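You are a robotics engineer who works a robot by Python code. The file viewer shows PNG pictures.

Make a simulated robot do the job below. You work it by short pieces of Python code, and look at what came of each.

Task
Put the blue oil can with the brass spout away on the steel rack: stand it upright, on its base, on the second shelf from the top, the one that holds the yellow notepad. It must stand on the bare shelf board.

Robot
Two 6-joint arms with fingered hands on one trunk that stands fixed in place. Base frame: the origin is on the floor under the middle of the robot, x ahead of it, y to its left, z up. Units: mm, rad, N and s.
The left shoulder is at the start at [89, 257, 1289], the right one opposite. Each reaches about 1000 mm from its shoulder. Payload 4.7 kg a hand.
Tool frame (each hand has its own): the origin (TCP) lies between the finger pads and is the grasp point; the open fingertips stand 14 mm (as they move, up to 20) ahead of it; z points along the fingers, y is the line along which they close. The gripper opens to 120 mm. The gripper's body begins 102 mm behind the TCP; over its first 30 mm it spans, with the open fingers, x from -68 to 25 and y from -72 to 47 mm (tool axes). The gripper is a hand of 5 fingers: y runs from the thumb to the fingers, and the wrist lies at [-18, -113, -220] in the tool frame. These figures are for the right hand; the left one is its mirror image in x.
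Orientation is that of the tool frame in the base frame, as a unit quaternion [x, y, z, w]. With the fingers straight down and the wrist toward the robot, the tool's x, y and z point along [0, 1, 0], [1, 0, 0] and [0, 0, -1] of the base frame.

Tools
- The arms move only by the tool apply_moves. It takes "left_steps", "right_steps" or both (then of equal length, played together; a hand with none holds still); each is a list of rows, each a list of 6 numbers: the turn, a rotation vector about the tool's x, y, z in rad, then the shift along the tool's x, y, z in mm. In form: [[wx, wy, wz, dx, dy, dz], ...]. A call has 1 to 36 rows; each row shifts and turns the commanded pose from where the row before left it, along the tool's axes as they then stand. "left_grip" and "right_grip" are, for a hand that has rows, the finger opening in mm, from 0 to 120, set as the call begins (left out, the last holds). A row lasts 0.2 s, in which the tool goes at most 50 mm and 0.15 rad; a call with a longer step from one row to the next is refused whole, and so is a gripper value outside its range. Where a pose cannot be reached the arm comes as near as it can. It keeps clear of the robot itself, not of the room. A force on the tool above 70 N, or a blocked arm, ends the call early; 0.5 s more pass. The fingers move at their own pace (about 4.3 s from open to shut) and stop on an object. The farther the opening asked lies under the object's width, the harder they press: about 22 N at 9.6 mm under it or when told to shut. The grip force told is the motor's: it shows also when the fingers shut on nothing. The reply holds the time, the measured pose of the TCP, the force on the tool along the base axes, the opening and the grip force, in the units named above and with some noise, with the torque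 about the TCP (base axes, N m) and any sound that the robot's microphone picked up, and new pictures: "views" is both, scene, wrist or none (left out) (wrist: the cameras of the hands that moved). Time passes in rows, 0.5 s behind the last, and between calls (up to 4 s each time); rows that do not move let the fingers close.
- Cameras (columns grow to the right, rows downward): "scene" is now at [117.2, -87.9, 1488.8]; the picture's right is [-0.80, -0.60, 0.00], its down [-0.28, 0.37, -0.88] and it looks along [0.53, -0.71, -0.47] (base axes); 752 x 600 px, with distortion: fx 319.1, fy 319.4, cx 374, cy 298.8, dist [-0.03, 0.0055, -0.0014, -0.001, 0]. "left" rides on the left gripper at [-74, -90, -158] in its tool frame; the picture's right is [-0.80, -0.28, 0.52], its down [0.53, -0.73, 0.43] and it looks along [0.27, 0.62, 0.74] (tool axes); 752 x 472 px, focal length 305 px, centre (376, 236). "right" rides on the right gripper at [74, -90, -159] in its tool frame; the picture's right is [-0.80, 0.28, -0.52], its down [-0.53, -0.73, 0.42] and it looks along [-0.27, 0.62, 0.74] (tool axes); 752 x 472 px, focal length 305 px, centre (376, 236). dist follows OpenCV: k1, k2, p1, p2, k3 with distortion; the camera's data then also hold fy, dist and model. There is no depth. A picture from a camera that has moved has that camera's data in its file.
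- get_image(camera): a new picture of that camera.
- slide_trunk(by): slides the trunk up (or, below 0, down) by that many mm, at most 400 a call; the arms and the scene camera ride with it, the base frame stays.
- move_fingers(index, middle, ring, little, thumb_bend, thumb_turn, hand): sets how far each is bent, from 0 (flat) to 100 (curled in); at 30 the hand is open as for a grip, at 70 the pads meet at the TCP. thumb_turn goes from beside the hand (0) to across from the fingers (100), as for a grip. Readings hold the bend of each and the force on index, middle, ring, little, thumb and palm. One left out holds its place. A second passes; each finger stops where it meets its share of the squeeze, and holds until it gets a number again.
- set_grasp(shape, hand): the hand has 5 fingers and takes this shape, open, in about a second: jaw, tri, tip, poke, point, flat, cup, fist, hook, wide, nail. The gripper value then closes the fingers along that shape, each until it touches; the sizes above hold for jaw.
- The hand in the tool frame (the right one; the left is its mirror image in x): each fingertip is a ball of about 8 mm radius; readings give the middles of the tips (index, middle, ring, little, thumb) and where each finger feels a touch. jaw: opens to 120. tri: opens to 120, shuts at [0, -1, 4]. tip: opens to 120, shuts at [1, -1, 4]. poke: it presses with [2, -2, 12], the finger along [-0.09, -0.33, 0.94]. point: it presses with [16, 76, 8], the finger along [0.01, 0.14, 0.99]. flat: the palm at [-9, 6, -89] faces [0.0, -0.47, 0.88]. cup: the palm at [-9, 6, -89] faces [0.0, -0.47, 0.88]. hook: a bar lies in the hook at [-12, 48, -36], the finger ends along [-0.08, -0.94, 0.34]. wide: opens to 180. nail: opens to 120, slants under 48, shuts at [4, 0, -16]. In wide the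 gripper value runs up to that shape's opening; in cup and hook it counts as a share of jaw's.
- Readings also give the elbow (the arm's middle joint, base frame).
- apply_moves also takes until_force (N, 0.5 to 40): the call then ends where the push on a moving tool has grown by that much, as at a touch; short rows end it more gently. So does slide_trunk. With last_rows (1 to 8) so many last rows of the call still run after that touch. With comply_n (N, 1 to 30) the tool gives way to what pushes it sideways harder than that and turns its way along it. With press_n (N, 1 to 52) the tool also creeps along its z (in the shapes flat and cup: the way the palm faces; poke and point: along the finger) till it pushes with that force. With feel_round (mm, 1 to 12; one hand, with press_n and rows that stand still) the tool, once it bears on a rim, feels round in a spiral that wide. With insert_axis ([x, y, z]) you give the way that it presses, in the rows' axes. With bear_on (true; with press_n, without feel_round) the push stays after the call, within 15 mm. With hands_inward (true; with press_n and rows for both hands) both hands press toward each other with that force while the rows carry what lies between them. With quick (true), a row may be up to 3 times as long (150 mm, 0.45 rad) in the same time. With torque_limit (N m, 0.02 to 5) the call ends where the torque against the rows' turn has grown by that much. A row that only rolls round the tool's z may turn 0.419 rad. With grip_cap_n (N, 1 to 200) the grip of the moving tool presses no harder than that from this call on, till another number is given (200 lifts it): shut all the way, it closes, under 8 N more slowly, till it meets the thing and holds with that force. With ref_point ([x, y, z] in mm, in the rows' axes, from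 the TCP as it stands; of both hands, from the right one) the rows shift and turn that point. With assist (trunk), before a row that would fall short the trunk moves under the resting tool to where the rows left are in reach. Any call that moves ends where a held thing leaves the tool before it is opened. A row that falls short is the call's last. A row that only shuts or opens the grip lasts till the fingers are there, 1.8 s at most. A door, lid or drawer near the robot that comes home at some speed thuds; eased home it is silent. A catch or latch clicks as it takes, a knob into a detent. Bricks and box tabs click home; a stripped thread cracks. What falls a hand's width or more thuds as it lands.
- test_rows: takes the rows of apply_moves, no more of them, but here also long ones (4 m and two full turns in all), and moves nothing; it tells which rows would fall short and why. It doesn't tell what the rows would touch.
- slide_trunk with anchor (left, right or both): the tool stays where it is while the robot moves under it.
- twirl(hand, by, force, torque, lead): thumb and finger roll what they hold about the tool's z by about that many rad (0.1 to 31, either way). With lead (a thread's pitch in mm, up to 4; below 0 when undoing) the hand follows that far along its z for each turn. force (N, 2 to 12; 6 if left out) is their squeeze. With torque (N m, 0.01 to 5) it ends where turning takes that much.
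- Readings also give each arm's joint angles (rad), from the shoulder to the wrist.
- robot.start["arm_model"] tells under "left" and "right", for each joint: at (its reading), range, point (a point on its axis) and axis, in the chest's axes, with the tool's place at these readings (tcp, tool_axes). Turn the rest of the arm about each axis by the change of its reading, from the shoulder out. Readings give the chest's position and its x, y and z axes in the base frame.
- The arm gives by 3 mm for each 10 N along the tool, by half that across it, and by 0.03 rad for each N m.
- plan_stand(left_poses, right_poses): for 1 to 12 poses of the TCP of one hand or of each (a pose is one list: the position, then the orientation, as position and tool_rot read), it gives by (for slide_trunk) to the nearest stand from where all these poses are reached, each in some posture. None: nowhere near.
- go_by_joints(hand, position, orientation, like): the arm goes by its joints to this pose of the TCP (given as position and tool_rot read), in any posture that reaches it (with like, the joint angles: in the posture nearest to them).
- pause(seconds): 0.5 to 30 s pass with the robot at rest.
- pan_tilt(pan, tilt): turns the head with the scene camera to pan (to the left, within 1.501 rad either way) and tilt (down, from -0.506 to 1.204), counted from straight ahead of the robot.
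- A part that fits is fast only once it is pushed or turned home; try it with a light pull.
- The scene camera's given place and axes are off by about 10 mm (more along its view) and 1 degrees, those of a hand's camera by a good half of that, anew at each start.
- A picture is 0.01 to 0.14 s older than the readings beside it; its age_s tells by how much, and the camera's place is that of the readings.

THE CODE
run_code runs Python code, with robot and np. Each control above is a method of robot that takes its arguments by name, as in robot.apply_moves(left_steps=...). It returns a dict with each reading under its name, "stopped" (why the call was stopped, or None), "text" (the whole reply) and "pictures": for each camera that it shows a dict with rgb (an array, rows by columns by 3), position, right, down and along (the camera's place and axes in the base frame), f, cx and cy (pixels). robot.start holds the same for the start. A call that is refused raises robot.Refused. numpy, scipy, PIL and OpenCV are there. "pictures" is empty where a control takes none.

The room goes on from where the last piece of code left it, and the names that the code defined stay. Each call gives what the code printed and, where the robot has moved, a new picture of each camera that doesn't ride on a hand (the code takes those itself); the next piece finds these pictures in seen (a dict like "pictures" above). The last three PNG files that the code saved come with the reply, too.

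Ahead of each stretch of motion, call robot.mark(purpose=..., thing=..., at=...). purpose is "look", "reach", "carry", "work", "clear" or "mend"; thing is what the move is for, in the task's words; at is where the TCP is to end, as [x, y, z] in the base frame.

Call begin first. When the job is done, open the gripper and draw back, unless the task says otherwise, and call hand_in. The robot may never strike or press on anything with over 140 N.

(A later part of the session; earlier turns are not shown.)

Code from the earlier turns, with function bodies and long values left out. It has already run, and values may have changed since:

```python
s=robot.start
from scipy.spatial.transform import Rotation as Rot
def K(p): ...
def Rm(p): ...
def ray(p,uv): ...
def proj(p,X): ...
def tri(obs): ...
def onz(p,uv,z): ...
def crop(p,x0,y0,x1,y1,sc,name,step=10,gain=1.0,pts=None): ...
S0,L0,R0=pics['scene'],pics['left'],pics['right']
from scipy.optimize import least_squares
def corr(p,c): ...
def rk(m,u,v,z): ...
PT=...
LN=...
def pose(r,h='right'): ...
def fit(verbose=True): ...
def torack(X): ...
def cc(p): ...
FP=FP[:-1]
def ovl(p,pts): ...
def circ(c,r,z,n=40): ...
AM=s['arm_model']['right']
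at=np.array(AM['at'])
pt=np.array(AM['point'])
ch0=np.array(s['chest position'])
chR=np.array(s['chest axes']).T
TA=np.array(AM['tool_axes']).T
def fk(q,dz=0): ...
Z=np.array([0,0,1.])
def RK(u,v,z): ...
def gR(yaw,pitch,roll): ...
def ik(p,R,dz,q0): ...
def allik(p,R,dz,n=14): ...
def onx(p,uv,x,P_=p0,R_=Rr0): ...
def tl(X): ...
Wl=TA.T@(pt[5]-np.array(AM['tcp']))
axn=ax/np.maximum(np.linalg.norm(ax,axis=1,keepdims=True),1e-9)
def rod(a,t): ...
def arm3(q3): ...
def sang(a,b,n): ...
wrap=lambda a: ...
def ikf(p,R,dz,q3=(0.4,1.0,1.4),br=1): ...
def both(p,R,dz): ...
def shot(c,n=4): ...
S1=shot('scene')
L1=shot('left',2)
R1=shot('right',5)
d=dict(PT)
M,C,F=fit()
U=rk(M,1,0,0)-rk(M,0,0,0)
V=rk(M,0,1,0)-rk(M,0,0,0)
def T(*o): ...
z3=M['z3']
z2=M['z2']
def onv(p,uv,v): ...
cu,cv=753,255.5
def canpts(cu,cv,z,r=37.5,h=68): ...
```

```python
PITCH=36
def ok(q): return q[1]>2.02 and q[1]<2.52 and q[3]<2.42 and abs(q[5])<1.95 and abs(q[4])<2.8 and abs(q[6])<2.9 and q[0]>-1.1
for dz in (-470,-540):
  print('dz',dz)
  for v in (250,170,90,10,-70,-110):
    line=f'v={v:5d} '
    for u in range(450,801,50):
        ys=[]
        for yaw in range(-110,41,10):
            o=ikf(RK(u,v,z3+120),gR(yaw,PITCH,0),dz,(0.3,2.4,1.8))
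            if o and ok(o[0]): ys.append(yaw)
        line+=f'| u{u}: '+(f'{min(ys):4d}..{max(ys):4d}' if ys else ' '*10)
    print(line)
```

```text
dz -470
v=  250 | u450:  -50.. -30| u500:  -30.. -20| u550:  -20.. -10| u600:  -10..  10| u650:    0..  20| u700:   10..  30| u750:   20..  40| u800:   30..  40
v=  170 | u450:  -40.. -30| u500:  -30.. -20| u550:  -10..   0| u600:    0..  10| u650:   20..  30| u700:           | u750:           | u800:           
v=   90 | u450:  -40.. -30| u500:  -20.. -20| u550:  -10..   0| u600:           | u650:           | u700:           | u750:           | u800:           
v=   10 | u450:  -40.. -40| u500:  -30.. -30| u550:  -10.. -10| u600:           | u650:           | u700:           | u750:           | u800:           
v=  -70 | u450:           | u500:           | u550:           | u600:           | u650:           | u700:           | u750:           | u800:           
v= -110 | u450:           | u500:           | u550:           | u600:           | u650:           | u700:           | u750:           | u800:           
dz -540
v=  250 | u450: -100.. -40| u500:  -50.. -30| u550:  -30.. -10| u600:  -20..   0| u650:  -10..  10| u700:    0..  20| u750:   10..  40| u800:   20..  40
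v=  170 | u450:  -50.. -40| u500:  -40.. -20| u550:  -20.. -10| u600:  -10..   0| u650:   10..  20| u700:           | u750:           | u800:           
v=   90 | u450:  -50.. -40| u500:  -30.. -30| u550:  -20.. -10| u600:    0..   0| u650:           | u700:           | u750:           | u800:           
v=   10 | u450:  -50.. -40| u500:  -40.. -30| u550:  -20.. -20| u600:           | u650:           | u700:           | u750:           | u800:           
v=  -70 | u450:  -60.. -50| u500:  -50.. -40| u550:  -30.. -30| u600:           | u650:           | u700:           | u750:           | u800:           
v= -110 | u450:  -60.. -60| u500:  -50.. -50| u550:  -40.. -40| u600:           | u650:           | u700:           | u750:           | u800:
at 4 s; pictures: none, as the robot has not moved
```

```python
def ok2(q,up): return ((q[1]>2.0 and q[1]<2.53) if up else (q[1]<1.75 and q[1]>-.3)) and q[3]<2.45 and abs(q[5])<1.96 and q[0]>-1.1 and q[0]<2.9
def scan(dz,up,z,vs=(250,170,90,10,-80),us=range(200,801,75)):
  print('dz',dz,'up' if up else 'down')
  for v in vs:
    line=f'v={v:5d} '
    for u in us:
        ys=[];j5=[]
        for yaw in range(-140,41,10):
            o=ikf(RK(u,v,z),gR(yaw,PITCH,0),dz,(0.5,2.4,1.8) if up else (0.3,0.8,1.8))
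            if o and ok2(o[0],up): ys.append(yaw);j5.append(o[0][4])
        line+=f'|u{u}:'+(f'{min(ys):4d}..{max(ys):4d}' if ys else ' '*10)
    print(line)
for dz,up in ((-540,1),(-600,1),(-660,1),(100,0),(0,0)): scan(dz,up,z3+120)
```

```text
dz -540 up
v=  250 |u200:          |u275:          |u350:-110.. -70|u425:-110.. -50|u500: -50.. -30|u575: -30.. -10|u650: -10..  10|u725:  10..  30|u800:  20..  40
v=  170 |u200:          |u275:          |u350:-130.. -60|u425:-130.. -40|u500: -40.. -20|u575:-120..   0|u650:  10..  20|u725:          |u800:          
v=   90 |u200:          |u275:-120.. -90|u350:-140.. -60|u425:-140.. -40|u500: -30.. -30|u575:-140..   0|u650:          |u725:          |u800:          
v=   10 |u200:          |u275:-140.. -90|u350:-140.. -70|u425: -60.. -50|u500: -40.. -30|u575: -10.. -10|u650:          |u725:          |u800:          
v=  -80 |u200:          |u275:-140..-100|u350: -90.. -80|u425: -70.. -60|u500: -50.. -40|u575: -20.. -20|u650:          |u725:          |u800:          
dz -600 up
v=  250 |u200:          |u275:          |u350:          |u425:-100.. -60|u500:-100.. -30|u575: -50.. -20|u650: -30..   0|u725: -10..  20|u800:  10..  40
v=  170 |u200:          |u275:          |u350:-120.. -80|u425:-120.. -50|u500:-120.. -30|u575:-110.. -10|u650: -10..  10|u725:  20..  20|u800: -80.. -80
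v=   90 |u200:          |u275:          |u350:-130.. -70|u425:-140.. -50|u500:-140.. -30|u575:-130.. -10|u650:          |u725:-110..-110|u800:          
v=   10 |u200:          |u275:-120..-110|u350:-140.. -80|u425:-140.. -60|u500: -50.. -40|u575: -30.. -20|u650:          |u725:          |u800:          
v=  -80 |u200:          |u275:-130..-110|u350:-140.. -90|u425: -80.. -70|u500: -60.. -50|u575: -40.. -30|u650:          |u725:          |u800:          
dz -660 up
v=  250 |u200:          |u275:          |u350:          |u425: -90.. -80|u500: -90.. -50|u575: -80.. -30|u650: -60.. -10|u725: -60..  10|u800: -40..  20
v=  170 |u200:          |u275:          |u350:          |u425:-110.. -70|u500:-110.. -40|u575:-100.. -20|u650: -90..   0|u725: -70..  20|u800: -70..  40
v=   90 |u200:          |u275:          |u350:-120.. -90|u425:-130.. -60|u500:-130.. -50|u575:-100.. -30|u650:-110..   0|u725: -90.. -90|u800: -80.. -70
v=   10 |u200:          |u275:          |u350:-130.. -90|u425:-140.. -70|u500:-140.. -50|u575:-120.. -30|u650:-110.. -10|u725:          |u800:          
v=  -80 |u200:          |u275:          |u350:-140..-100|u425:-140.. -80|u500:-140.. -60|u575:-140.. -50|u650:          |u725:          |u800:          
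dz 100 down
v=  250 |u200:-130..  10|u275:-130..  30|u350:-130..  20|u425:-130..  10|u500:-120..  10|u575:-120..  20|u650:-110..  20|u725:-100..  30|u800: -80..  40
v=  170 |u200:-140..  10|u275:-140..  10|u350:-140..   0|u425:-140..   0|u500:-140..   0|u575:-140..   0|u650:-130..  10|u725:-110..  10|u800:-100..  30
v=   90 |u200:-140..   0|u275:-140..   0|u350:-140..   0|u425:-140..   0|u500:-140..   0|u575:-140..   0|u650:-140..   0|u725:-140..  10|u800:-120..  20
v=   10 |u200:-140..   0|u275:-140..  10|u350:-140..  10|u425:-140..   0|u500:-140..   0|u575:-140..   0|u650:-140..   0|u725:-140..   0|u800:-140..  10
v=  -80 |u200:-140.. -70|u275:-140.. -60|u350:-140.. -40|u425:-140..  10|u500:-140..  10|u575:-140..  10|u650:-140.. -40|u725:-140.. -20|u800:-140..  10
dz 0 down
v=  250 |u200:-140..  10|u275:-140..   0|u350:-140..   0|u425:-140..   0|u500:-130.. -10|u575:-120..   0|u650:-110..  10|u725:-100..  10|u800: -90..  30
v=  170 |u200:-140..   0|u275:-140.. -10|u350:-140.. -10|u425:-140.. -20|u500:-140.. -20|u575:-140.. -10|u650:-140..   0|u725:-120..  10|u800:-100..  20
v=   90 |u200:-140.. -10|u275:-140.. -10|u350:-140.. -10|u425:-140.. -20|u500:-140.. -30|u575:-140.. -20|u650:-140.. -10|u725:-140..   0|u800:-120..  20
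v=   10 |u200:-140..   0|u275:-140..   0|u350:-140..   0|u425:-140.. -10|u500:-140.. -70|u575:-140..-140|u650:          |u725:-140..-130|u800:-140..  10
v=  -80 |u200:-140..-100|u275:-140..-110|u350:-140..-110|u425:-140..  10|u500:          |u575:          |u650:          |u725:          |u800:
at 4 s; pictures: none, as the robot has not moved
```

```python
for nm,p,uvs,z in [('red',S1,[(339,294.5),(415,290),(431,318),(342,325)],z3+36),('white',S1,[(226,301),(209.5,334)],z3+36),('box',S0,[(181,284),(252,280),(257,268)],z2),('pad',S0,[(332,283.5),(436,281),(412,238)],z2)]:
    print(nm,[torack(onz(cc(p),uv,z)).round()[:2] for uv in uvs])
z1=M['z1']
BOX={'s1':(0,989,0,441,z1-43,z1),'s2':(0,989,0,441,z2-43,z2),'s3':(0,989,0,441,z3-43,z3),'s4':(0,989,0,441,430,560),
'pl':(-3,33,-3,35,0,1600),'pr':(955,993,-3,35,0,1600),'wall':(-1000,2000,441,600,0,2500),
'yellow':(651,838,49,185,z3,z3+37),'red':(388,580,45,187,z3,z3+37),'white':(125,320,45,187,z3,z3+37),
'pad':(370,612,62,380,z2,z2+12),'box':(35,235,95,240,z2,z2+72)}
BN=list(BOX);BL=np.array([BOX[k] for k in BN],float)
def chain(pts,n=4):
    pts=np.array(pts,float);o=[pts[0]]
    for a,b in zip(pts[:-1],pts[1:]): o+=[a+(b-a)*t for t in np.linspace(0,1,n+1)[1:]]
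    return np.array(o)
def handmodel(w=100):
    e=(120-w)/2
    parts={'index':chain([(12,32,-93,12),(9,52-.6*e,-43+.2*e,10),(8,62-.85*e,-14+.25*e,9),(7,68-e,4+.3*e,8)]),
    'middle':chain([(-11,33,-95,12),(-12,65-.6*e,-48+.2*e,11),(-13,70-.85*e,-16+.25*e,10),(-13,68-e,5+.3*e,8)]),
    'ring':chain([(-33,30,-95,12),(-33,22,-47,10),(-32,-5,-45,9),(-31,-20,-62,8)]),
    'little':chain([(-55,23,-95,13),(-53,15,-55,10),(-51,-8,-55,9),(-50,-20,-68,8)]),
    'thumb':chain([(6,-34,-112,22),(4,-50+.45*e,-61,17),(1,-63+.8*e,-22+.2*e,11),(0,-69+e,2+.3*e,9.5)]),
    'palm':np.vstack([chain([(8,22,-100,18),(0,-55,-148,28)]),chain([(-50,15,-102,18),(-40,-55,-148,28)]),chain([(-20,22,-100,18),(-20,-55,-148,28)])]),
    'wrist':chain([(-18,-68,-160,40),(-18,-113,-220,50)]),
    'cam':np.array([(74,-90,-159,35.)])}
    return parts
def canmodel():
    # can frame: origin at base centre, x along the handle
    a=np.linspace(0,2*np.pi,12,endpoint=False)
    return {'base':np.c_[35*np.cos(a),35*np.sin(a),np.full(12,3.),np.full(12,3.)],'body':np.array([(0,0,38,38),(0,0,60,38),(0,0,100,20)],float),
    'handle':chain([(20,0,105,6),(55,0,99,6),(64,0,87,6),(65,0,34,6),(40,0,13,6)],6),'lever':chain([(8,0,125,5),(32,0,130,5),(59,0,118,5)]),
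    'spout':chain([(0,0,108,9),(-1,0,131,5),(-16,0,153,4),(-37,0,170,4),(-60,0,180,4),(-123,0,182,3)],5)}
RKM=np.c_[U,V,Z]
def boxd(Pr,rad):
    lo=BL[:,0::2];hi=BL[:,1::2]
    d=np.maximum(lo[None]-Pr[:,None],Pr[:,None]-hi[None])
    return np.linalg.norm(np.maximum(d,0),axis=2)+np.minimum(d.max(2),0)-rad[:,None]
def grasp(yaw,pitch,roll,h,back):
    R=gR(yaw,pitch,roll);a=np.radians(yaw);f=V*np.cos(a)+U*np.sin(a)
    return RK(cu,cv,z3+h)-back*f,R
def report(p,R,w=100):
    H=handmodel(w);Cn=canmodel();out={}
    for k,Sp in H.items():
        Pr=torack(p+Sp[:,:3]@R.T);d=boxd(Pr,Sp[:,3]).min(0)
        if d.min()<25: out[k+'-'+BN[d.argmin()]]=round(d.min())
        for c in ('handle','lever','spout'):
            Q=Cn[c];dd=(np.linalg.norm(Pr[:,None]-(Q[:,:3]+[cu,cv,z3])[None],axis=2)-Sp[:,3,None]-Q[None,:,3]).min()
            if dd<30: out[k+'-'+c]=round(dd)
    return out
for yaw in (18,24):
  for pitch in (30,36,42):
    for roll in (0,5):
        p,R=grasp(yaw,pitch,roll,59,6);o=ikf(p,R,-630,(0,2.4,1.3))
        print(yaw,pitch,roll,report(p,R),o[0].round(2),torack(o[2]).round())
```

```text
red [array([393., 186.]), array([580., 186.]), array([579.,  49.]), array([392.,  47.])]
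white [array([132., 187.]), array([136.,  48.])]
box [array([ 77., 120.]), array([215., 122.]), array([213., 188.])]
pad [array([377.,  83.]), array([587.,  67.]), array([614., 369.])]
18 30 0 {'index-handle': 3, 'middle-yellow': 20, 'middle-handle': 12, 'ring-yellow': 7, 'little-yellow': -6, 'palm-yellow': 12} [ 0.1   2.28  0.    1.35 -2.08  1.76 -0.51] [ 750. -170.  908.]
18 30 5 {'index-handle': 3, 'middle-yellow': 25, 'middle-handle': 12, 'ring-yellow': 9, 'little-yellow': -5, 'palm-yellow': 13} [ 0.08  2.28  0.    1.38 -2.13  1.77 -0.55] [ 747. -168.  908.]
18 36 0 {'index-handle': 2, 'middle-yellow': 23, 'middle-handle': 13, 'ring-yellow': 13, 'little-yellow': 1, 'palm-yellow': 24, 'cam-spout': 28} [ 0.01  2.34  0.    1.24 -1.93  1.72 -0.6 ] [ 727. -173.  927.]
18 36 5 {'index-handle': 3, 'middle-handle': 13, 'ring-yellow': 15, 'little-yellow': 3, 'palm-yellow': 25, 'cam-spout': 21} [-0.02  2.35  0.    1.27 -1.97  1.73 -0.63] [ 724. -171.  927.]
18 42 0 {'index-handle': 2, 'middle-yellow': 25, 'middle-handle': 15, 'ring-yellow': 19, 'little-yellow': 9, 'cam-spout': 20} [-0.09  2.4   0.    1.12 -1.78  1.69 -0.72] [ 703. -171.  939.]
18 42 5 {'index-handle': 3, 'middle-handle': 15, 'ring-yellow': 21, 'little-yellow': 11, 'cam-spout': 11} [-0.11  2.41  0.    1.14 -1.83  1.7  -0.74] [ 698. -169.  940.]
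24 30 0 {'index-handle': 9, 'middle-yellow': 18, 'middle-handle': 18, 'ring-yellow': 7, 'little-yellow': -6, 'palm-yellow': 12, 'cam-spout': 26} [-0.06  2.37  0.    1.27 -1.96  1.74 -0.43] [ 715. -169.  930.]
24 30 5 {'index-handle': 9, 'middle-yellow': 22, 'middle-handle': 18, 'ring-yellow': 9, 'little-yellow': -5, 'palm-yellow': 13, 'cam-spout': 21} [-0.08  2.37  0.    1.29 -2.01  1.76 -0.47] [ 711. -166.  931.]
24 36 0 {'index-handle': 8, 'middle-yellow': 20, 'middle-handle': 20, 'ring-yellow': 13, 'little-yellow': 1, 'palm-yellow': 24, 'cam-spout': 18} [-0.13  2.41  0.    1.16 -1.83  1.72 -0.54] [ 695. -168.  941.]
24 36 5 {'index-handle': 9, 'middle-yellow': 24, 'middle-handle': 20, 'ring-yellow': 15, 'little-yellow': 3, 'palm-yellow': 25, 'cam-spout': 10} [-0.16  2.42  0.    1.18 -1.88  1.73 -0.57] [ 690. -165.  941.]
24 42 0 {'index-handle': 8, 'middle-yellow': 21, 'middle-handle': 21, 'ring-yellow': 19, 'little-yellow': 9, 'cam-spout': 12} [-0.22  2.46  0.    1.03 -1.7   1.7  -0.67] [ 672. -162.  947.]
24 42 5 {'index-handle': 9, 'middle-handle': 21, 'ring-yellow': 21, 'little-yellow': 11, 'cam-spout': 2} [-0.24  2.46  0.    1.04 -1.75  1.72 -0.7 ] [ 666. -159.  947.]
at 4 s; pictures: none, as the robot has not moved
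```

```python
from scipy.sparse import lil_matrix
from scipy.interpolate import CubicSpline
IDX=[0,1,3,4,5,6]
tcp0=np.array(AM['tcp'])
def fkf(x,dz):
    R=np.eye(3);t=np.zeros(3);P=[]
    for i,qi in zip(IDX,x):
        P.append(R@pt[i]+t);Ri=rod(axn[i],qi-at[i]);t=t+R@(pt[i]-Ri@pt[i]);R=R@Ri
    o=ch0+[0,0,dz]
    return o+chR@(R@tcp0+t),chR@R@TA,o+np.array(P)@chR.T
tt=np.linspace(0,1,8)[:,None]
def armsph(P):
    a=np.r_[P[1],75]*(1-tt)+np.r_[P[2],68]*tt;b=np.r_[P[2],60]*(1-tt)+np.r_[P[4],50]*tt
    return np.vstack([a,b])
def allsph(x,dz,HS):
    p,R,P=fkf(x,dz);return p,R,np.vstack([np.c_[p+HS[:,:3]@R.T,HS[:,3]],armsph(P)])
LO=np.array([-1.0,2.1,.3,-2.7,.4,-2.85]);HI=np.array([2.8,2.48,2.35,2.7,1.87,2.85])
def rv(R): return Rot.from_matrix(R).as_rotvec()
def plan(X0,dz,HS,fix,margin,extra=None,nfev=40,wj=60,wv=.25):
    N=len(X0);free=[i for i in range(N) if i not in fix];cache={}
    def one(i,x):
        key=(i,x.tobytes())
        if key not in cache:
            p,R,Sp=allsph(x,dz,HS);d=boxd(torack(Sp[:,:3]),Sp[:,3]).min(0)
            r=np.r_[1.5*np.maximum(0,margin[i]-d),400*(np.maximum(0,LO-x)+np.maximum(0,x-HI)),extra(i,p,R) if extra else []]
            cache[key]=(np.r_[p,110*R.ravel(),wj*x],r)
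        return cache[key]
    def res(y):
        X=X0.copy();X[free]=y.reshape(-1,6);o=[one(i,X[i]) for i in range(N)]
        Fv=np.array([a for a,_ in o]);acc=np.zeros_like(Fv);acc[1:-1]=np.diff(Fv,2,axis=0);vel=np.zeros_like(Fv);vel[1:]=np.diff(Fv,axis=0)
        return np.c_[acc,wv*vel,np.array([b for _,b in o])].ravel()
    y0=X0[free].ravel();m=len(res(y0))//N;Sp=lil_matrix((m*N,len(y0)),dtype=int)
    for k,i in enumerate(free): Sp[max(0,i-1)*m:min(N,i+2)*m,6*k:6*k+6]=1
    def jac(y):
        r0=res(y);J=np.zeros((m*N,len(y)))
        for ph in range(3):
            for j in range(6):
                y2=y.copy();ks=[k for k,i in enumerate(free) if i%3==ph]
                for k in ks: y2[6*k+j]+=1e-5
                dr=(res(y2)-r0)/1e-5
                for k in ks:
                    i=free[k];a,b=max(0,i-1)*m,min(N,i+2)*m;J[a:b,6*k+j]=dr[a:b]
        return J
    so=least_squares(res,y0,jac=jac,max_nfev=nfev)
    X=X0.copy();X[free]=so.x.reshape(-1,6);return X
def ypr(R):
    y=RKM.T@R[:,1];z=RKM.T@R[:,2]
    return np.degrees([np.arctan2(-y[1],y[0]),np.arcsin(-z[2]),np.arcsin(y[2])])
def show(X,dz,HS):
    for x in X:
        p,R,Sp=allsph(x,dz,HS);d=boxd(torack(Sp[:,:3]),Sp[:,3]);dh=d[:len(HS)].min(0);da=d[len(HS):].min(0)
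        print(torack(p).round(),ypr(R).round(),x.round(2),'hand',BN[dh.argmin()],round(dh.min()),'arm',BN[da.argmin()],round(da.min()),'elb',torack(Sp[len(HS)+7,:3]).round())
def q6(p,R,dz,q3=(0,2.4,1.4)): return ikf(p,R,dz,q3)[0][IDX]
HS=np.vstack(list(handmodel(104).values()))
DZ=-600
pg,Rg=grasp(21,41,0,60,6)
N=18
xe=q6(pg-90*Rg[:,2]-10*Z,Rg,DZ);xs=at[IDX]
XA=plan(np.linspace(xs,xe,N),DZ,HS,[0,N-1],np.full(N,42.))
show(XA,DZ,HS)
```

```text
code19:48: RuntimeWarning: invalid value encountered in arcsin
  return np.degrees([np.arctan2(-y[1],y[0]),np.arcsin(-z[2]),np.arcsin(y[2])])
[ 484. -149.  839.] [-135.   nan    0.] [ 1.14  2.07  2.12 -0.95  1.73 -2.35] hand s3 85 arm s3 109 elb [ 831. -176.  857.]
[ 494. -129.  857.] [-126.   86.    4.] [ 1.12  2.12  2.09 -1.03  1.74 -2.28] hand s3 64 arm s3 126 elb [ 838. -194.  864.]
[ 504. -109.  874.] [-117.   83.    7.] [ 1.1   2.17  2.06 -1.12  1.75 -2.21] hand s3 46 arm s3 143 elb [ 843. -210.  872.]
[515. -89. 890.] [-108.   79.   10.] [ 1.07  2.21  2.04 -1.2   1.75 -2.14] hand s3 42 arm s3 158 elb [ 846. -224.  881.]
[526. -68. 905.] [-99.  76.  13.] [ 1.03  2.24  2.01 -1.28  1.75 -2.06] hand red 48 arm s3 172 elb [ 846. -236.  889.]
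[538. -46. 919.] [-90.  73.  15.] [ 0.98  2.28  1.98 -1.37  1.75 -1.97] hand red 42 arm s2 178 elb [ 844. -246.  898.]
[549. -24. 931.] [-80.  70.  17.] [ 0.93  2.3   1.96 -1.45  1.76 -1.88] hand red 45 arm s2 167 elb [ 840. -253.  908.]
[561.  -1. 941.] [-71.  67.  18.] [ 0.87  2.32  1.93 -1.53  1.76 -1.78] hand red 56 arm s2 153 elb [ 834. -256.  917.]
[574.  22. 949.] [-62.  64.  19.] [ 0.8   2.34  1.89 -1.6   1.77 -1.67] hand red 70 arm s2 136 elb [ 827. -258.  927.]
[586.  46. 956.] [-52.  61.  19.] [ 0.73  2.35  1.86 -1.67  1.79 -1.56] hand red 53 arm s2 118 elb [ 818. -257.  936.]
[600.  69. 959.] [-43.  59.  19.] [ 0.65  2.36  1.82 -1.73  1.8  -1.45] hand red 41 arm s2 99 elb [ 808. -253.  945.]
[614.  92. 961.] [-33.  56.  18.] [ 0.57  2.37  1.77 -1.79  1.81 -1.33] hand red 42 arm s2 80 elb [ 797. -248.  953.]
[628. 114. 960.] [-24.  53.  17.] [ 0.49  2.37  1.73 -1.83  1.83 -1.2 ] hand red 42 arm s2 64 elb [ 785. -241.  959.]
[645. 134. 958.] [-15.  51.  16.] [ 0.4   2.38  1.67 -1.87  1.85 -1.08] hand red 42 arm s2 54 elb [ 772. -232.  965.]
[662. 153. 955.] [-5. 48. 14.] [ 0.31  2.39  1.61 -1.88  1.86 -0.95] hand red 46 arm s2 51 elb [ 759. -224.  970.]
[681. 168. 954.] [ 4. 45. 10.] [ 0.23  2.4   1.53 -1.88  1.87 -0.83] hand s2 44 arm s2 52 elb [ 746. -215.  974.]
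[703. 180. 954.] [12. 43.  6.] [ 0.15  2.41  1.43 -1.86  1.88 -0.72] hand s2 38 arm s2 50 elb [ 733. -207.  978.]
[727. 186. 959.] [21. 41. -0.] [ 0.08  2.42  1.31 -1.82  1.89 -0.61] hand s2 26 arm s2 40 elb [ 721. -200.  980.]
at 4 s; pictures: none, as the robot has not moved
```

```python
robot.mark(purpose="reach",thing="blue oil can",at=[296,-420,836])
r=robot.slide_trunk(by=-340)
print(r['stopped'])
r=robot.set_grasp(shape='tri',hand='right')
print(r['text'])
S2=shot('scene');R2=shot('right',3)
crop(S2,350,0,580,215,6,'a.png',gain=1.3)
crop(R2,0,0,752,472,2,'b.png',step=50)
```

```text
None
clock: 9.2
left_position: [703.3, -84.8, 911.6]
left_tool_rot: [0.706, 0.708, -0.001, -0.002]
left_force: [0.3, 0.5, 0.3]
left_torque: [-0.02, -0.01, 0.0]
left_grip_width: 119.5
left_grasp_force: 0.0
left_shape: jaw
left_bend: [30.0, 30.0, 30.0, 30.0, 30.0, 97.0]
left_finger forces: [0.1, 0.1, 0.0, 0.0, 0.0, 0.0]
left_fingertips: [[-6.4, 68.1, 4.8], [12.8, 68.7, 5.1], [33.4, 68.8, -0.4], [51.7, 67.5, -22.4], [0.7, -69.3, 2.8]]
left_joint angles: [2.119, 0.052, 0.0, 0.579, 0.218, -1.965, 0.522]
left_elbow: [424.3, 88.0, 891.0]
right_position: [294.0, -420.4, 837.3]
right_tool_rot: [0.707, 0.707, 0.0, -0.001]
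right_force: [-0.2, 0.5, -0.3]
right_torque: [-0.01, 0.0, 0.02]
right_grip_width: 118.4
right_grasp_force: 0.1
right_shape: tri
right_bend: [31.0, 30.0, 94.0, 93.0, 31.0, 97.0]
right_finger forces: [0.0, 0.0, 0.0, 0.0, 0.0, 0.0]
right_fingertips: [[10.0, 68.1, 4.3], [-9.8, 67.6, 5.3], [-30.8, -8.0, -63.0], [-44.4, -9.4, -67.7], [0.7, -69.8, 2.0]]
right_joint angles: [1.133, 2.072, 0.0, 2.117, -0.953, 1.733, -2.351]
right_elbow: [26.5, -640.0, 858.0]
trunk travel left (down, up): [-133.0, 807.0]
chest position: [2.5, -2.5, 657.5]
chest axes: [[1.0, 0.0, -0.003], [0.0, 1.0, 0.0026], [0.003, -0.0026, 1.0]]
head pan, tilt: [-0.932, 0.482]
at 9 s; pictures: scene, a.png, b.png
```

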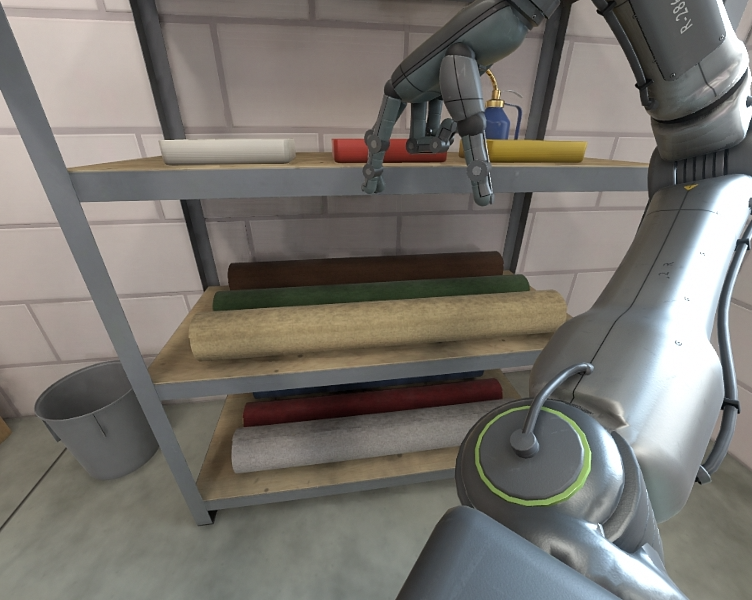

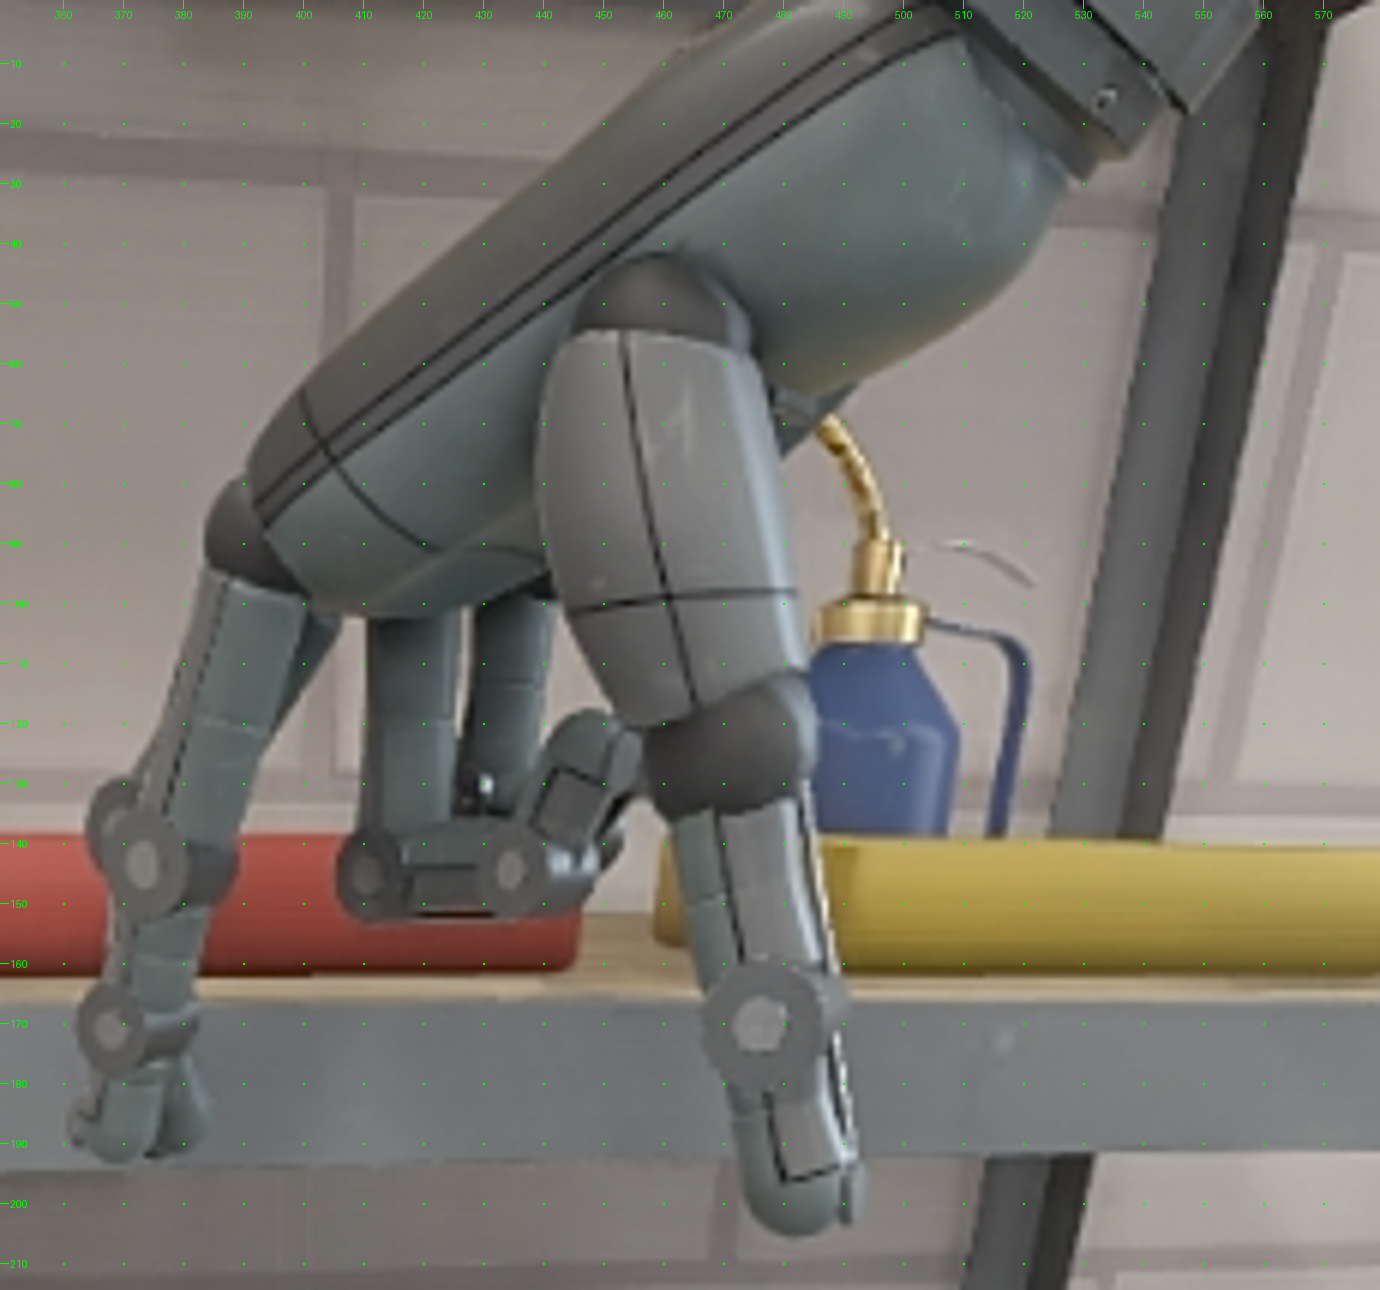

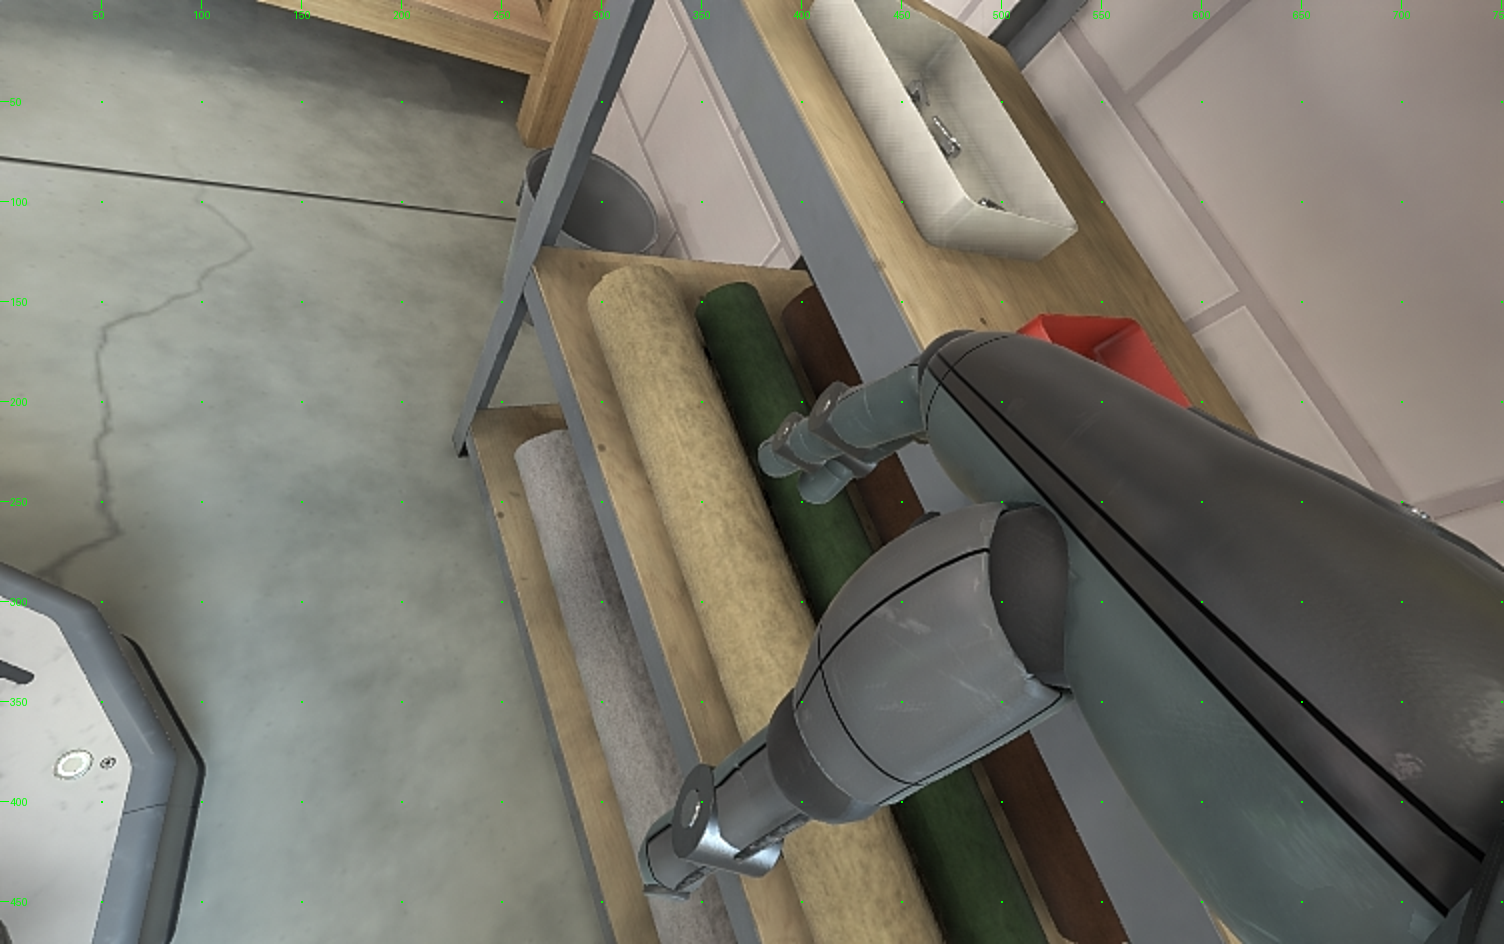

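```python
p2,Rr2=pose(r)
for nm,uv,x in [('ring PIP',(411,145),-24),('ring DIP',(435,144),-24),('little PIP',(432,131),-50),('little DIP',(449,138),-47)]:
    print(nm,onx(S2,uv,x,p2,Rr2).round())
print('tray top/bottom',onv(S2,(520,139.3),49),onv(S2,(520,162),49),'board',onv(S2,(520,164.3),2),'beam',onv(S2,(545,191.3),0))
print('can',[onv(S2,uv,255.5) for uv in [(495,99),(494,106.5),(496.5,89.5),(509.5,122)]])
def handmodel(w=100):
    e=(120-w)/2
    parts={'index':chain([(12,32,-93,12),(11,54-.6*e,-43+.2*e,10),(10,62-.85*e,-14+.25*e,9),(10,68-e,4+.3*e,8)]),
    'middle':chain([(-11,33,-95,12),(-10,65-.6*e,-48+.2*e,11),(-10,70-.85*e,-16+.25*e,10),(-10,68-e,5+.3*e,8)]),
    'ring':chain([(-33,28,-93,12),(-33,30,-42,9.5),(-31,2,-44,8.5),(-31,-8,-63,8)]),
    'little':chain([(-55,23,-92,13),(-51,21,-50,9),(-46,-1,-50,8),(-44,-9,-68,7.5)]),
    'thumb':chain([(6,-34,-112,22),(4,-50+.45*e,-61,17),(1,-63+.8*e,-22+.2*e,11),(0,-69+e,2+.3*e,9.5)]),
    'palm':np.vstack([chain([(8,22,-100,18),(0,-55,-148,28)]),chain([(-50,15,-102,18),(-40,-55,-148,28)]),chain([(-20,22,-100,18),(-20,-55,-148,28)])]),
    'wrist':chain([(-18,-68,-160,40),(-18,-113,-220,50)]),
    'cam':np.array([(74,-90,-159,35.)])}
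    return parts
for yaw in (17,21):
  for pitch in (38,42,46):
    for h in (60,63):
        p,R=grasp(yaw,pitch,0,h,7);o=ikf(p,R,DZ,(0,2.4,1.3));o2=ikf(p+50*Z,R,DZ,(0,2.4,1.3))
        tips=torack(p+np.array([[10,46,10],[-10,46,11],[0,-47,8]])@R.T)-[cu,cv,z3]
        print(yaw,pitch,h,report(p,R,100),o[0][[1,5]].round(2),o2[0][[1,5]].round(2),tips[:,2].round())
```

```text
ring PIP [-24.  32. -42.]
ring DIP [-24.   1. -44.]
little PIP [-50.  19. -57.]
little DIP [-47.  -5. -50.]
tray top/bottom [-46.8  49.   35.9] [-39.   49.    0.2] board [-66.9   2.    0.2] beam [-12.8  -0.  -41.7]
can [array([ -0.3, 255.5, 112.8]), array([ -0.1, 255.5,  98.6]), array([  0. , 255.5, 130.5]), array([ 42.6, 255.5,  69.3])]
17 38 60 {'index-handle': 1, 'middle-handle': 12, 'ring-yellow': 14, 'little-yellow': 5, 'cam-spout': 28} [2.28 1.76] [2.4  1.68] [62. 45. 55.]
17 38 63 {'index-handle': 1, 'middle-handle': 12, 'ring-yellow': 17, 'little-yellow': 8, 'cam-spout': 30} [2.29 1.76] [2.4  1.67] [65. 48. 58.]
17 42 60 {'index-handle': 1, 'middle-handle': 13, 'ring-yellow': 17, 'little-yellow': 10, 'cam-spout': 23} [2.33 1.73] [2.43 1.67] [61. 45. 55.]
17 42 63 {'index-handle': 1, 'middle-handle': 13, 'ring-yellow': 20, 'little-yellow': 13, 'cam-spout': 25} [2.33 1.73] [2.44 1.66] [64. 48. 58.]
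17 46 60 {'index-handle': 0, 'middle-handle': 14, 'ring-yellow': 21, 'little-yellow': 15, 'cam-spout': 18} [2.37 1.71] [2.46 1.66] [60. 45. 54.]
17 46 63 {'index-handle': 1, 'middle-handle': 14, 'ring-yellow': 24, 'little-yellow': 18, 'cam-spout': 21} [2.37 1.71] [2.47 1.66] [63. 48. 57.]
21 38 60 {'index-handle': 5, 'middle-yellow': 25, 'middle-handle': 16, 'ring-yellow': 14, 'little-yellow': 5, 'cam-spout': 22} [2.34 1.75] [2.44 1.69] [62. 45. 55.]
21 38 63 {'index-handle': 5, 'middle-handle': 16, 'ring-yellow': 17, 'little-yellow': 8, 'cam-spout': 24} [2.34 1.75] [2.44 1.68] [65. 48. 58.]
21 42 60 {'index-handle': 4, 'middle-handle': 17, 'ring-yellow': 17, 'little-yellow': 10, 'cam-spout': 17} [2.37 1.73] [2.47 1.68] [61. 45. 55.]
21 42 63 {'index-handle': 5, 'middle-handle': 17, 'ring-yellow': 20, 'little-yellow': 13, 'cam-spout': 19} [2.38 1.73] [2.47 1.68] [64. 48. 58.]
21 46 60 {'index-handle': 4, 'middle-handle': 18, 'ring-yellow': 21, 'little-yellow': 15, 'cam-spout': 14} [2.41 1.72] [2.49 1.68] [60. 45. 54.]
21 46 63 {'index-handle': 5, 'middle-handle': 18, 'ring-yellow': 24, 'little-yellow': 18, 'cam-spout': 17} [2.41 1.72] [2.5  1.68] [63. 48. 57.]
at 9 s; pictures: none, as the robot has not moved
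```

```python
robot.mark(purpose="look",thing="blue oil can",at=[294,-420,837])
r=robot.pan_tilt(pan=-1.05,tilt=-0.08)
S3=shot('scene')
p2,Rr2=pose(r)
crop(S3,250,0,752,420,3,'a.png',step=20,pts=ovl(S3,[p2+Rr2@[74,-90,-159],p2+Rr2@Wl,r['right_elbow']]))
```

```text
at 11 s; pictures: scene, a.png
```

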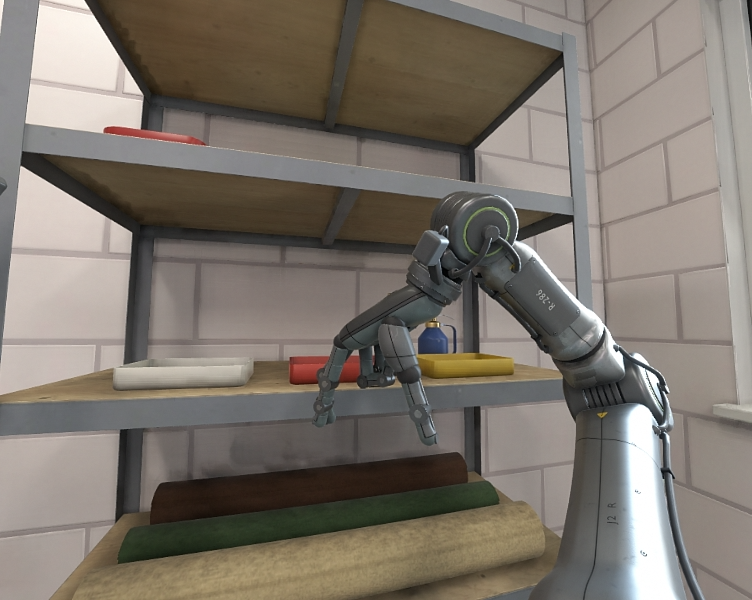

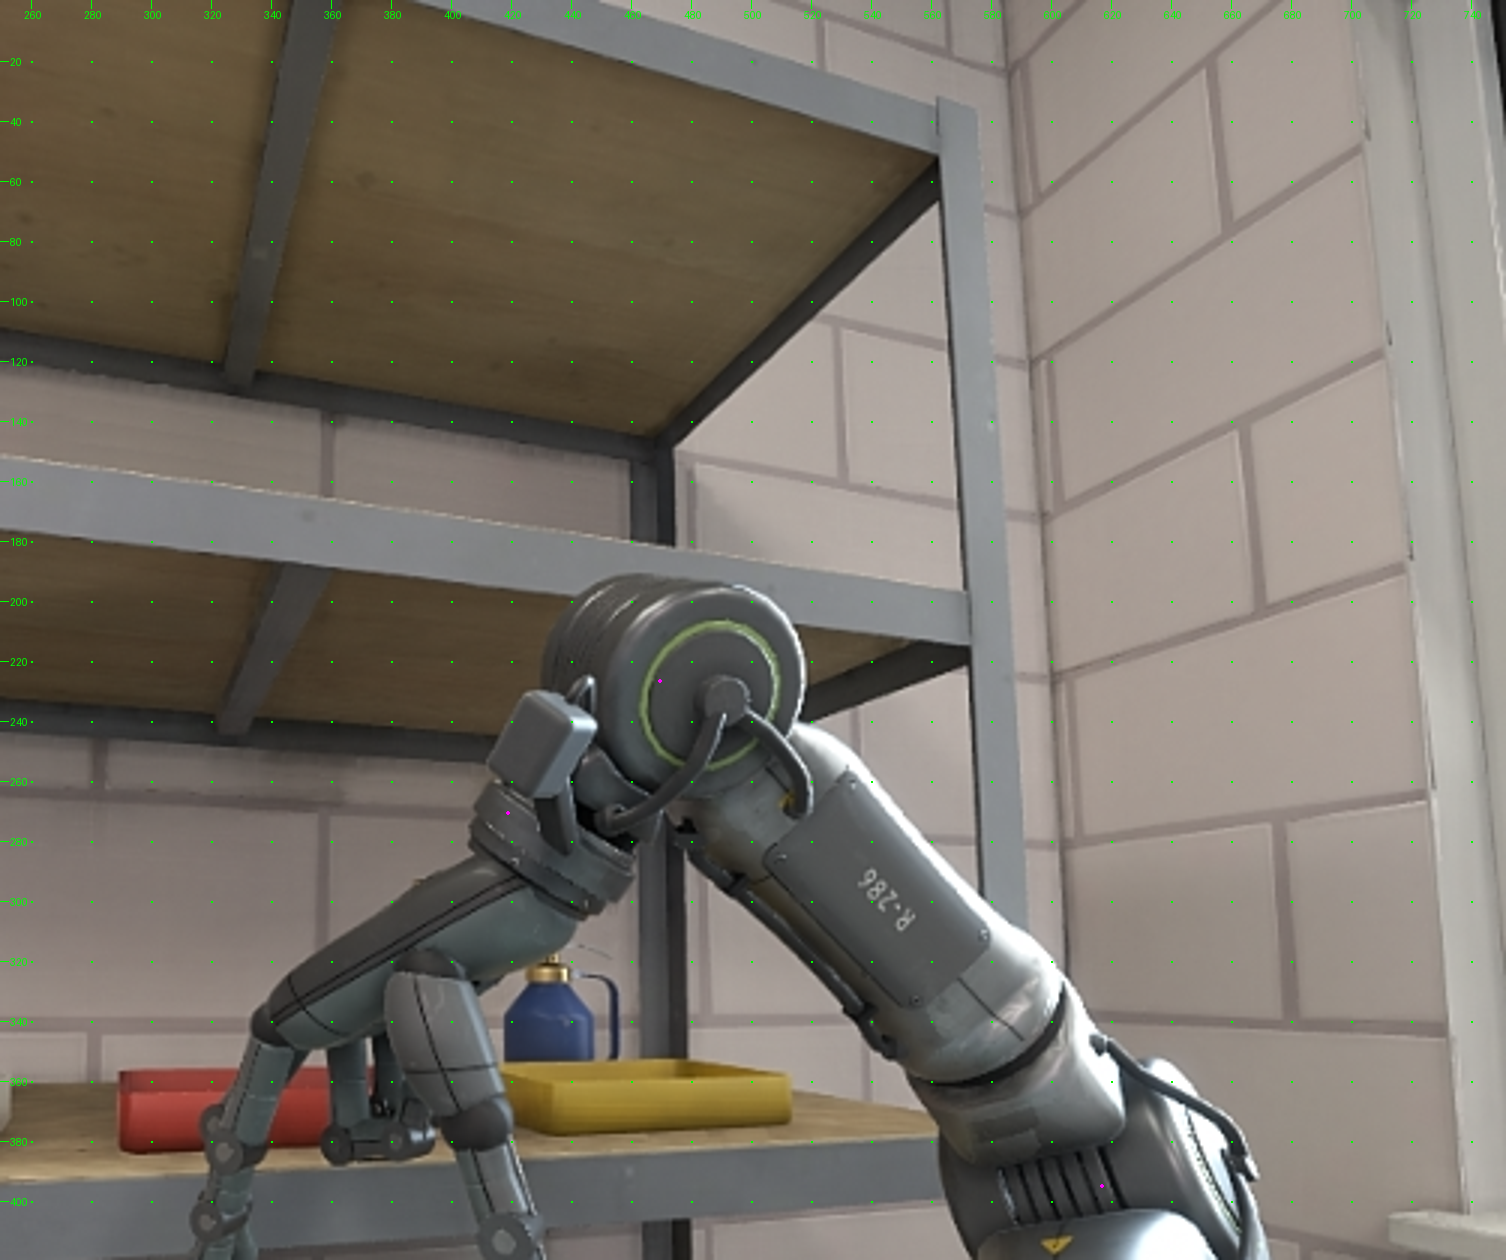

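```python
_hm=handmodel
def handmodel(w=100):
    P_=_hm(w);P_['cam']=np.array([(81,-105,-178,23.),(74,-90,-159,8.),(45,-95,-175,15.)]);P_['wrist']=chain([(-18,-68,-160,40),(-18,-113,-220,55)]);return P_
print(ovl(S3,[p2+Rr2@[81,-105,-178],RK(957,0,z2-42),RK(957,0,z1-42),RK(cu,cv,z3+102)]))
HS=np.vstack(list(handmodel(104).values()))
GY,GP,GH=24,42,60
pg,Rg=grasp(GY,GP,0,GH,7);print(report(pg,Rg))
N=18
Rpre=gR(21,GP,0)
ppre=pg-85*Rg[:,2]-17*Z-3*Rg[:,1]
xe=q6(ppre,Rpre,DZ);xs=np.array(r['right_joint angles'])[IDX]
mg=np.full(N,42.);mg[-4:]=34
XA=plan(np.linspace(xs,xe,N),DZ,HS,[0,N-1],mg)
show(XA,DZ,HS);print(report(ppre,Rpre))
def dense(X,dz,n=400):
    cs=CubicSpline(np.linspace(0,1,len(X)),X);return [fkf(x,dz)[:2] for x in cs(np.linspace(0,1,n))]
def resample(Ps,dmax=40,amax=.135,ein=2,eout=3):
    c=np.r_[0,np.cumsum([max(np.linalg.norm(b[0]-a[0])/dmax,np.linalg.norm(rv(a[1].T@b[1]))/amax) for a,b in zip(Ps[:-1],Ps[1:])])]
    n=2
    while True:
        w=np.minimum(1,np.minimum((np.arange(n)+1)/(ein+1),(n-np.arange(n))/(eout+1)))
        if w.sum()>=c[-1]:break
        n+=1
    tq=np.cumsum(w)/w.sum()*c[-1];out=[]
    for t in tq:
        k=min(max(np.searchsorted(c,t)-1,0),len(Ps)-2);f=(t-c[k])/max(c[k+1]-c[k],1e-9);a,b=Ps[k],Ps[k+1]
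        out.append((a[0]+f*(b[0]-a[0]),a[1]@Rot.from_rotvec(f*rv(a[1].T@b[1])).as_matrix()))
    return out
def anchor(Ps,p,R,frac=.4):
    dp=p-Ps[0][0];dr=rv(R@Ps[0][1].T);n=len(Ps);o=[]
    for i,(a,B) in enumerate(Ps):
        w=max(0,1-i/(frac*(n-1)));o.append((a+w*dp,Rot.from_rotvec(w*dr).as_matrix()@Rot.from_matrix(B).as_matrix()))
    return o
def torows(p,R,Ps):
    rows=[]
    for a,B in Ps:
        rows.append([float(v) for v in np.r_[rv(R.T@B),R.T@(a-p)]]);p,R=a,B
    return rows
PA=resample(anchor(dense(XA,DZ),p2,Rr2));rowsA=torows(p2,Rr2,PA)
print(len(rowsA),np.linalg.norm(np.array(rowsA)[:,:3],axis=1).max(),np.linalg.norm(np.array(rowsA)[:,3:],axis=1).max())
print(robot.test_rows(right_steps=rowsA+torows(*PA[-1],[(pg,Rg)]))['text'])
```

```text
[[432.354 244.94 ]
 [573.155 214.572]
 [563.171  50.486]
 [432.18  324.409]]
{'index-handle': 7, 'middle-yellow': 24, 'middle-handle': 20, 'ring-yellow': 17, 'little-yellow': 10}
[ 484. -147.  839.] [-135.   nan    0.] [ 1.14  2.06  2.12 -0.96  1.75 -2.34] hand s3 86 arm s3 103 elb [ 828. -171.  854.]
[ 494. -128.  856.] [-126.   86.    4.] [ 1.13  2.11  2.09 -1.04  1.76 -2.27] hand s3 65 arm s3 121 elb [ 836. -189.  862.]
[ 505. -109.  872.] [-117.   83.    7.] [ 1.11  2.15  2.07 -1.12  1.76 -2.2 ] hand s3 47 arm s3 138 elb [ 842. -205.  869.]
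[516. -90. 888.] [-108.   79.   10.] [ 1.08  2.2   2.05 -1.21  1.77 -2.13] hand s3 42 arm s3 154 elb [ 845. -220.  877.]
[528. -70. 902.] [-99.  76.  13.] [ 1.04  2.23  2.02 -1.29  1.77 -2.05] hand red 49 arm s3 167 elb [ 846. -233.  886.]
[539. -49. 916.] [-90.  73.  15.] [ 1.    2.26  2.   -1.37  1.77 -1.96] hand red 42 arm s3 179 elb [ 845. -243.  895.]
[551. -27. 928.] [-80.  70.  17.] [ 0.94  2.29  1.97 -1.45  1.78 -1.87] hand red 44 arm s2 172 elb [ 842. -250.  905.]
[563.  -5. 938.] [-71.  67.  18.] [ 0.88  2.31  1.94 -1.53  1.79 -1.77] hand red 54 arm s2 158 elb [ 836. -255.  914.]
[576.  17. 947.] [-61.  64.  19.] [ 0.82  2.33  1.91 -1.61  1.8  -1.66] hand red 68 arm s2 142 elb [ 829. -257.  924.]
[588.  40. 953.] [-52.  61.  19.] [ 0.74  2.35  1.87 -1.67  1.81 -1.55] hand red 55 arm s2 124 elb [ 820. -257.  934.]
[602.  63. 958.] [-42.  59.  19.] [ 0.67  2.36  1.83 -1.73  1.82 -1.44] hand red 42 arm s2 104 elb [ 810. -255.  944.]
[616.  85. 960.] [-33.  56.  18.] [ 0.58  2.37  1.79 -1.78  1.84 -1.32] hand red 41 arm s2 84 elb [ 798. -250.  952.]
[630. 107. 960.] [-23.  54.  17.] [ 0.5   2.38  1.73 -1.83  1.85 -1.2 ] hand red 42 arm s2 66 elb [ 786. -243.  960.]
[646. 128. 958.] [-14.  51.  15.] [ 0.4   2.39  1.67 -1.85  1.86 -1.07] hand s2 42 arm s2 53 elb [ 772. -235.  967.]
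[663. 148. 956.] [-5. 49. 13.] [ 0.31  2.4   1.6  -1.86  1.87 -0.95] hand s2 39 arm s2 46 elb [ 758. -227.  973.]
[681. 165. 954.] [ 4. 46.  9.] [ 0.22  2.41  1.51 -1.85  1.87 -0.83] hand s2 36 arm s2 46 elb [ 743. -217.  977.]
[701. 180. 951.] [12. 44.  5.] [ 0.13  2.42  1.41 -1.83  1.87 -0.71] hand s2 33 arm s2 47 elb [ 729. -207.  980.]
[722. 192. 950.] [21. 42. -0.] [ 0.04  2.43  1.3  -1.79  1.87 -0.6 ] hand s2 28 arm s2 46 elb [ 715. -197.  981.]
{}
24 0.12876290415551903 22.02889677460916
every row is in reach
right fingertips at the last pose, as now bent (base frame): [[321.0, -916.0, 917.0], [317.0, -905.0, 901.0], [365.0, -816.0, 934.0], [361.0, -802.0, 929.0], [446.0, -860.0, 911.0]]
at 11 s; pictures: scene
```

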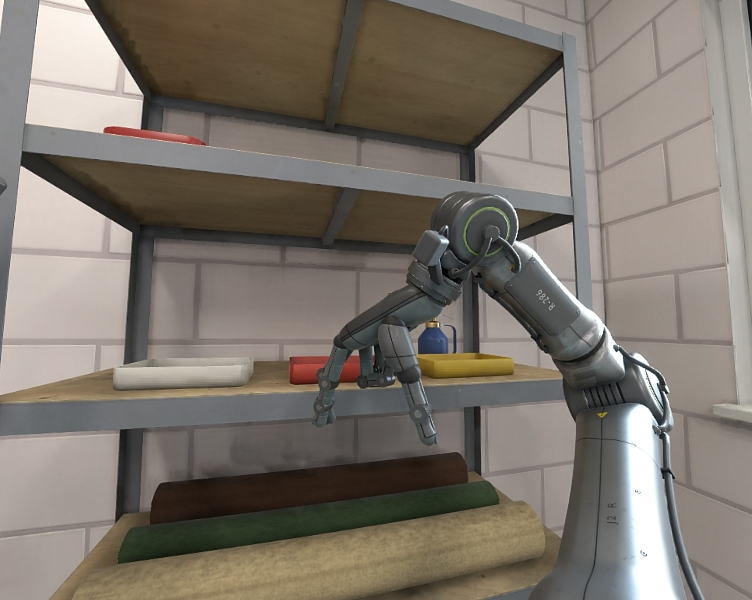

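```python
CS=np.vstack(list(canmodel().values()))
def dcan(p,R,HS=HS):
    Pr=torack(p+HS[:,:3]@R.T);return (np.linalg.norm(Pr[:,None]-(CS[:,:3]+[cu,cv,z3])[None],axis=2)-HS[:,3,None]-CS[None,:,3]).min()
dd=[round(dcan(*P_)) for P_ in PA];print(dd)
db=[round(boxd(torack(a+HS[:,:3]@B.T),HS[:,3]).min()) for a,B in PA];print(db)
assert min(dd)>20 and min(db)>20
robot.mark(purpose="reach",thing="blue oil can",at=[float(v) for v in pg])
r=robot.apply_moves(right_steps=rowsA,right_grip=102)
cmd=PA[-1]
def st(r):
    p,R=pose(r);print('stopped',r['stopped'],'| rack',torack(p).round(1),ypr(R).round(1),'| cmd err',(RKM.T@(p-cmd[0])).round(1))
    for k in ('force','torque','grip_width','grasp_force','finger forces','fingertips','joint angles'): print(' ',k,r['right_'+k])
    for k in r:
        if k not in s and k!='pictures': print(' ',k,r[k])
    print('  chest',r['chest position'],'elbow',torack(r['right_elbow']).round())
st(r)
S4=shot('scene');R4=shot('right',4)
crop(R4,0,0,752,472,2,'a.png',step=50,pts=ovl(R4,np.vstack([canpts(cu,cv,z3,38,69),[RK(cu+a,cv,z3+c) for a,b,c,_ in CS[15:]]])))
crop(S4,300,160,600,420,5,'b.png',step=20,pts=ovl(S4,canpts(cu,cv,z3,38,69)))
```

```text
[356, 346, 332, 320, 309, 288, 267, 247, 228, 209, 190, 171, 154, 139, 126, 108, 91, 76, 63, 53, 47, 44, 44, 44]
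[75, 65, 51, 40, 39, 47, 41, 41, 45, 55, 66, 61, 47, 40, 42, 42, 42, 40, 38, 36, 33, 31, 29, 28]
stopped None | rack [721.2 189.8 951.9] [20.9 41.7 -0.1] | cmd err [-0.5 -2.7  2.3]
  force [-0.4, -0.3, 1.3]
  torque [-0.01, 0.02, 0.01]
  grip_width 103.8
  grasp_force 0.0
  finger forces [0.0, 0.1, 0.0, 0.1, 0.1, 0.0]
  fingertips [[9.8, 60.2, 4.9], [-10.7, 59.8, 4.7], [-30.0, -8.9, -64.9], [-42.7, -10.3, -72.8], [0.0, -61.2, 3.7]]
  joint angles [0.073, 2.429, 0.0, 1.314, -1.798, 1.89, -0.602]
  right joints allow a turn about the tool's z of [1.222, -0.698]
  chest [2.7, -2.6, 657.5] elbow [ 714. -202.  983.]
at 17 s; pictures: scene, a.png, b.png
```

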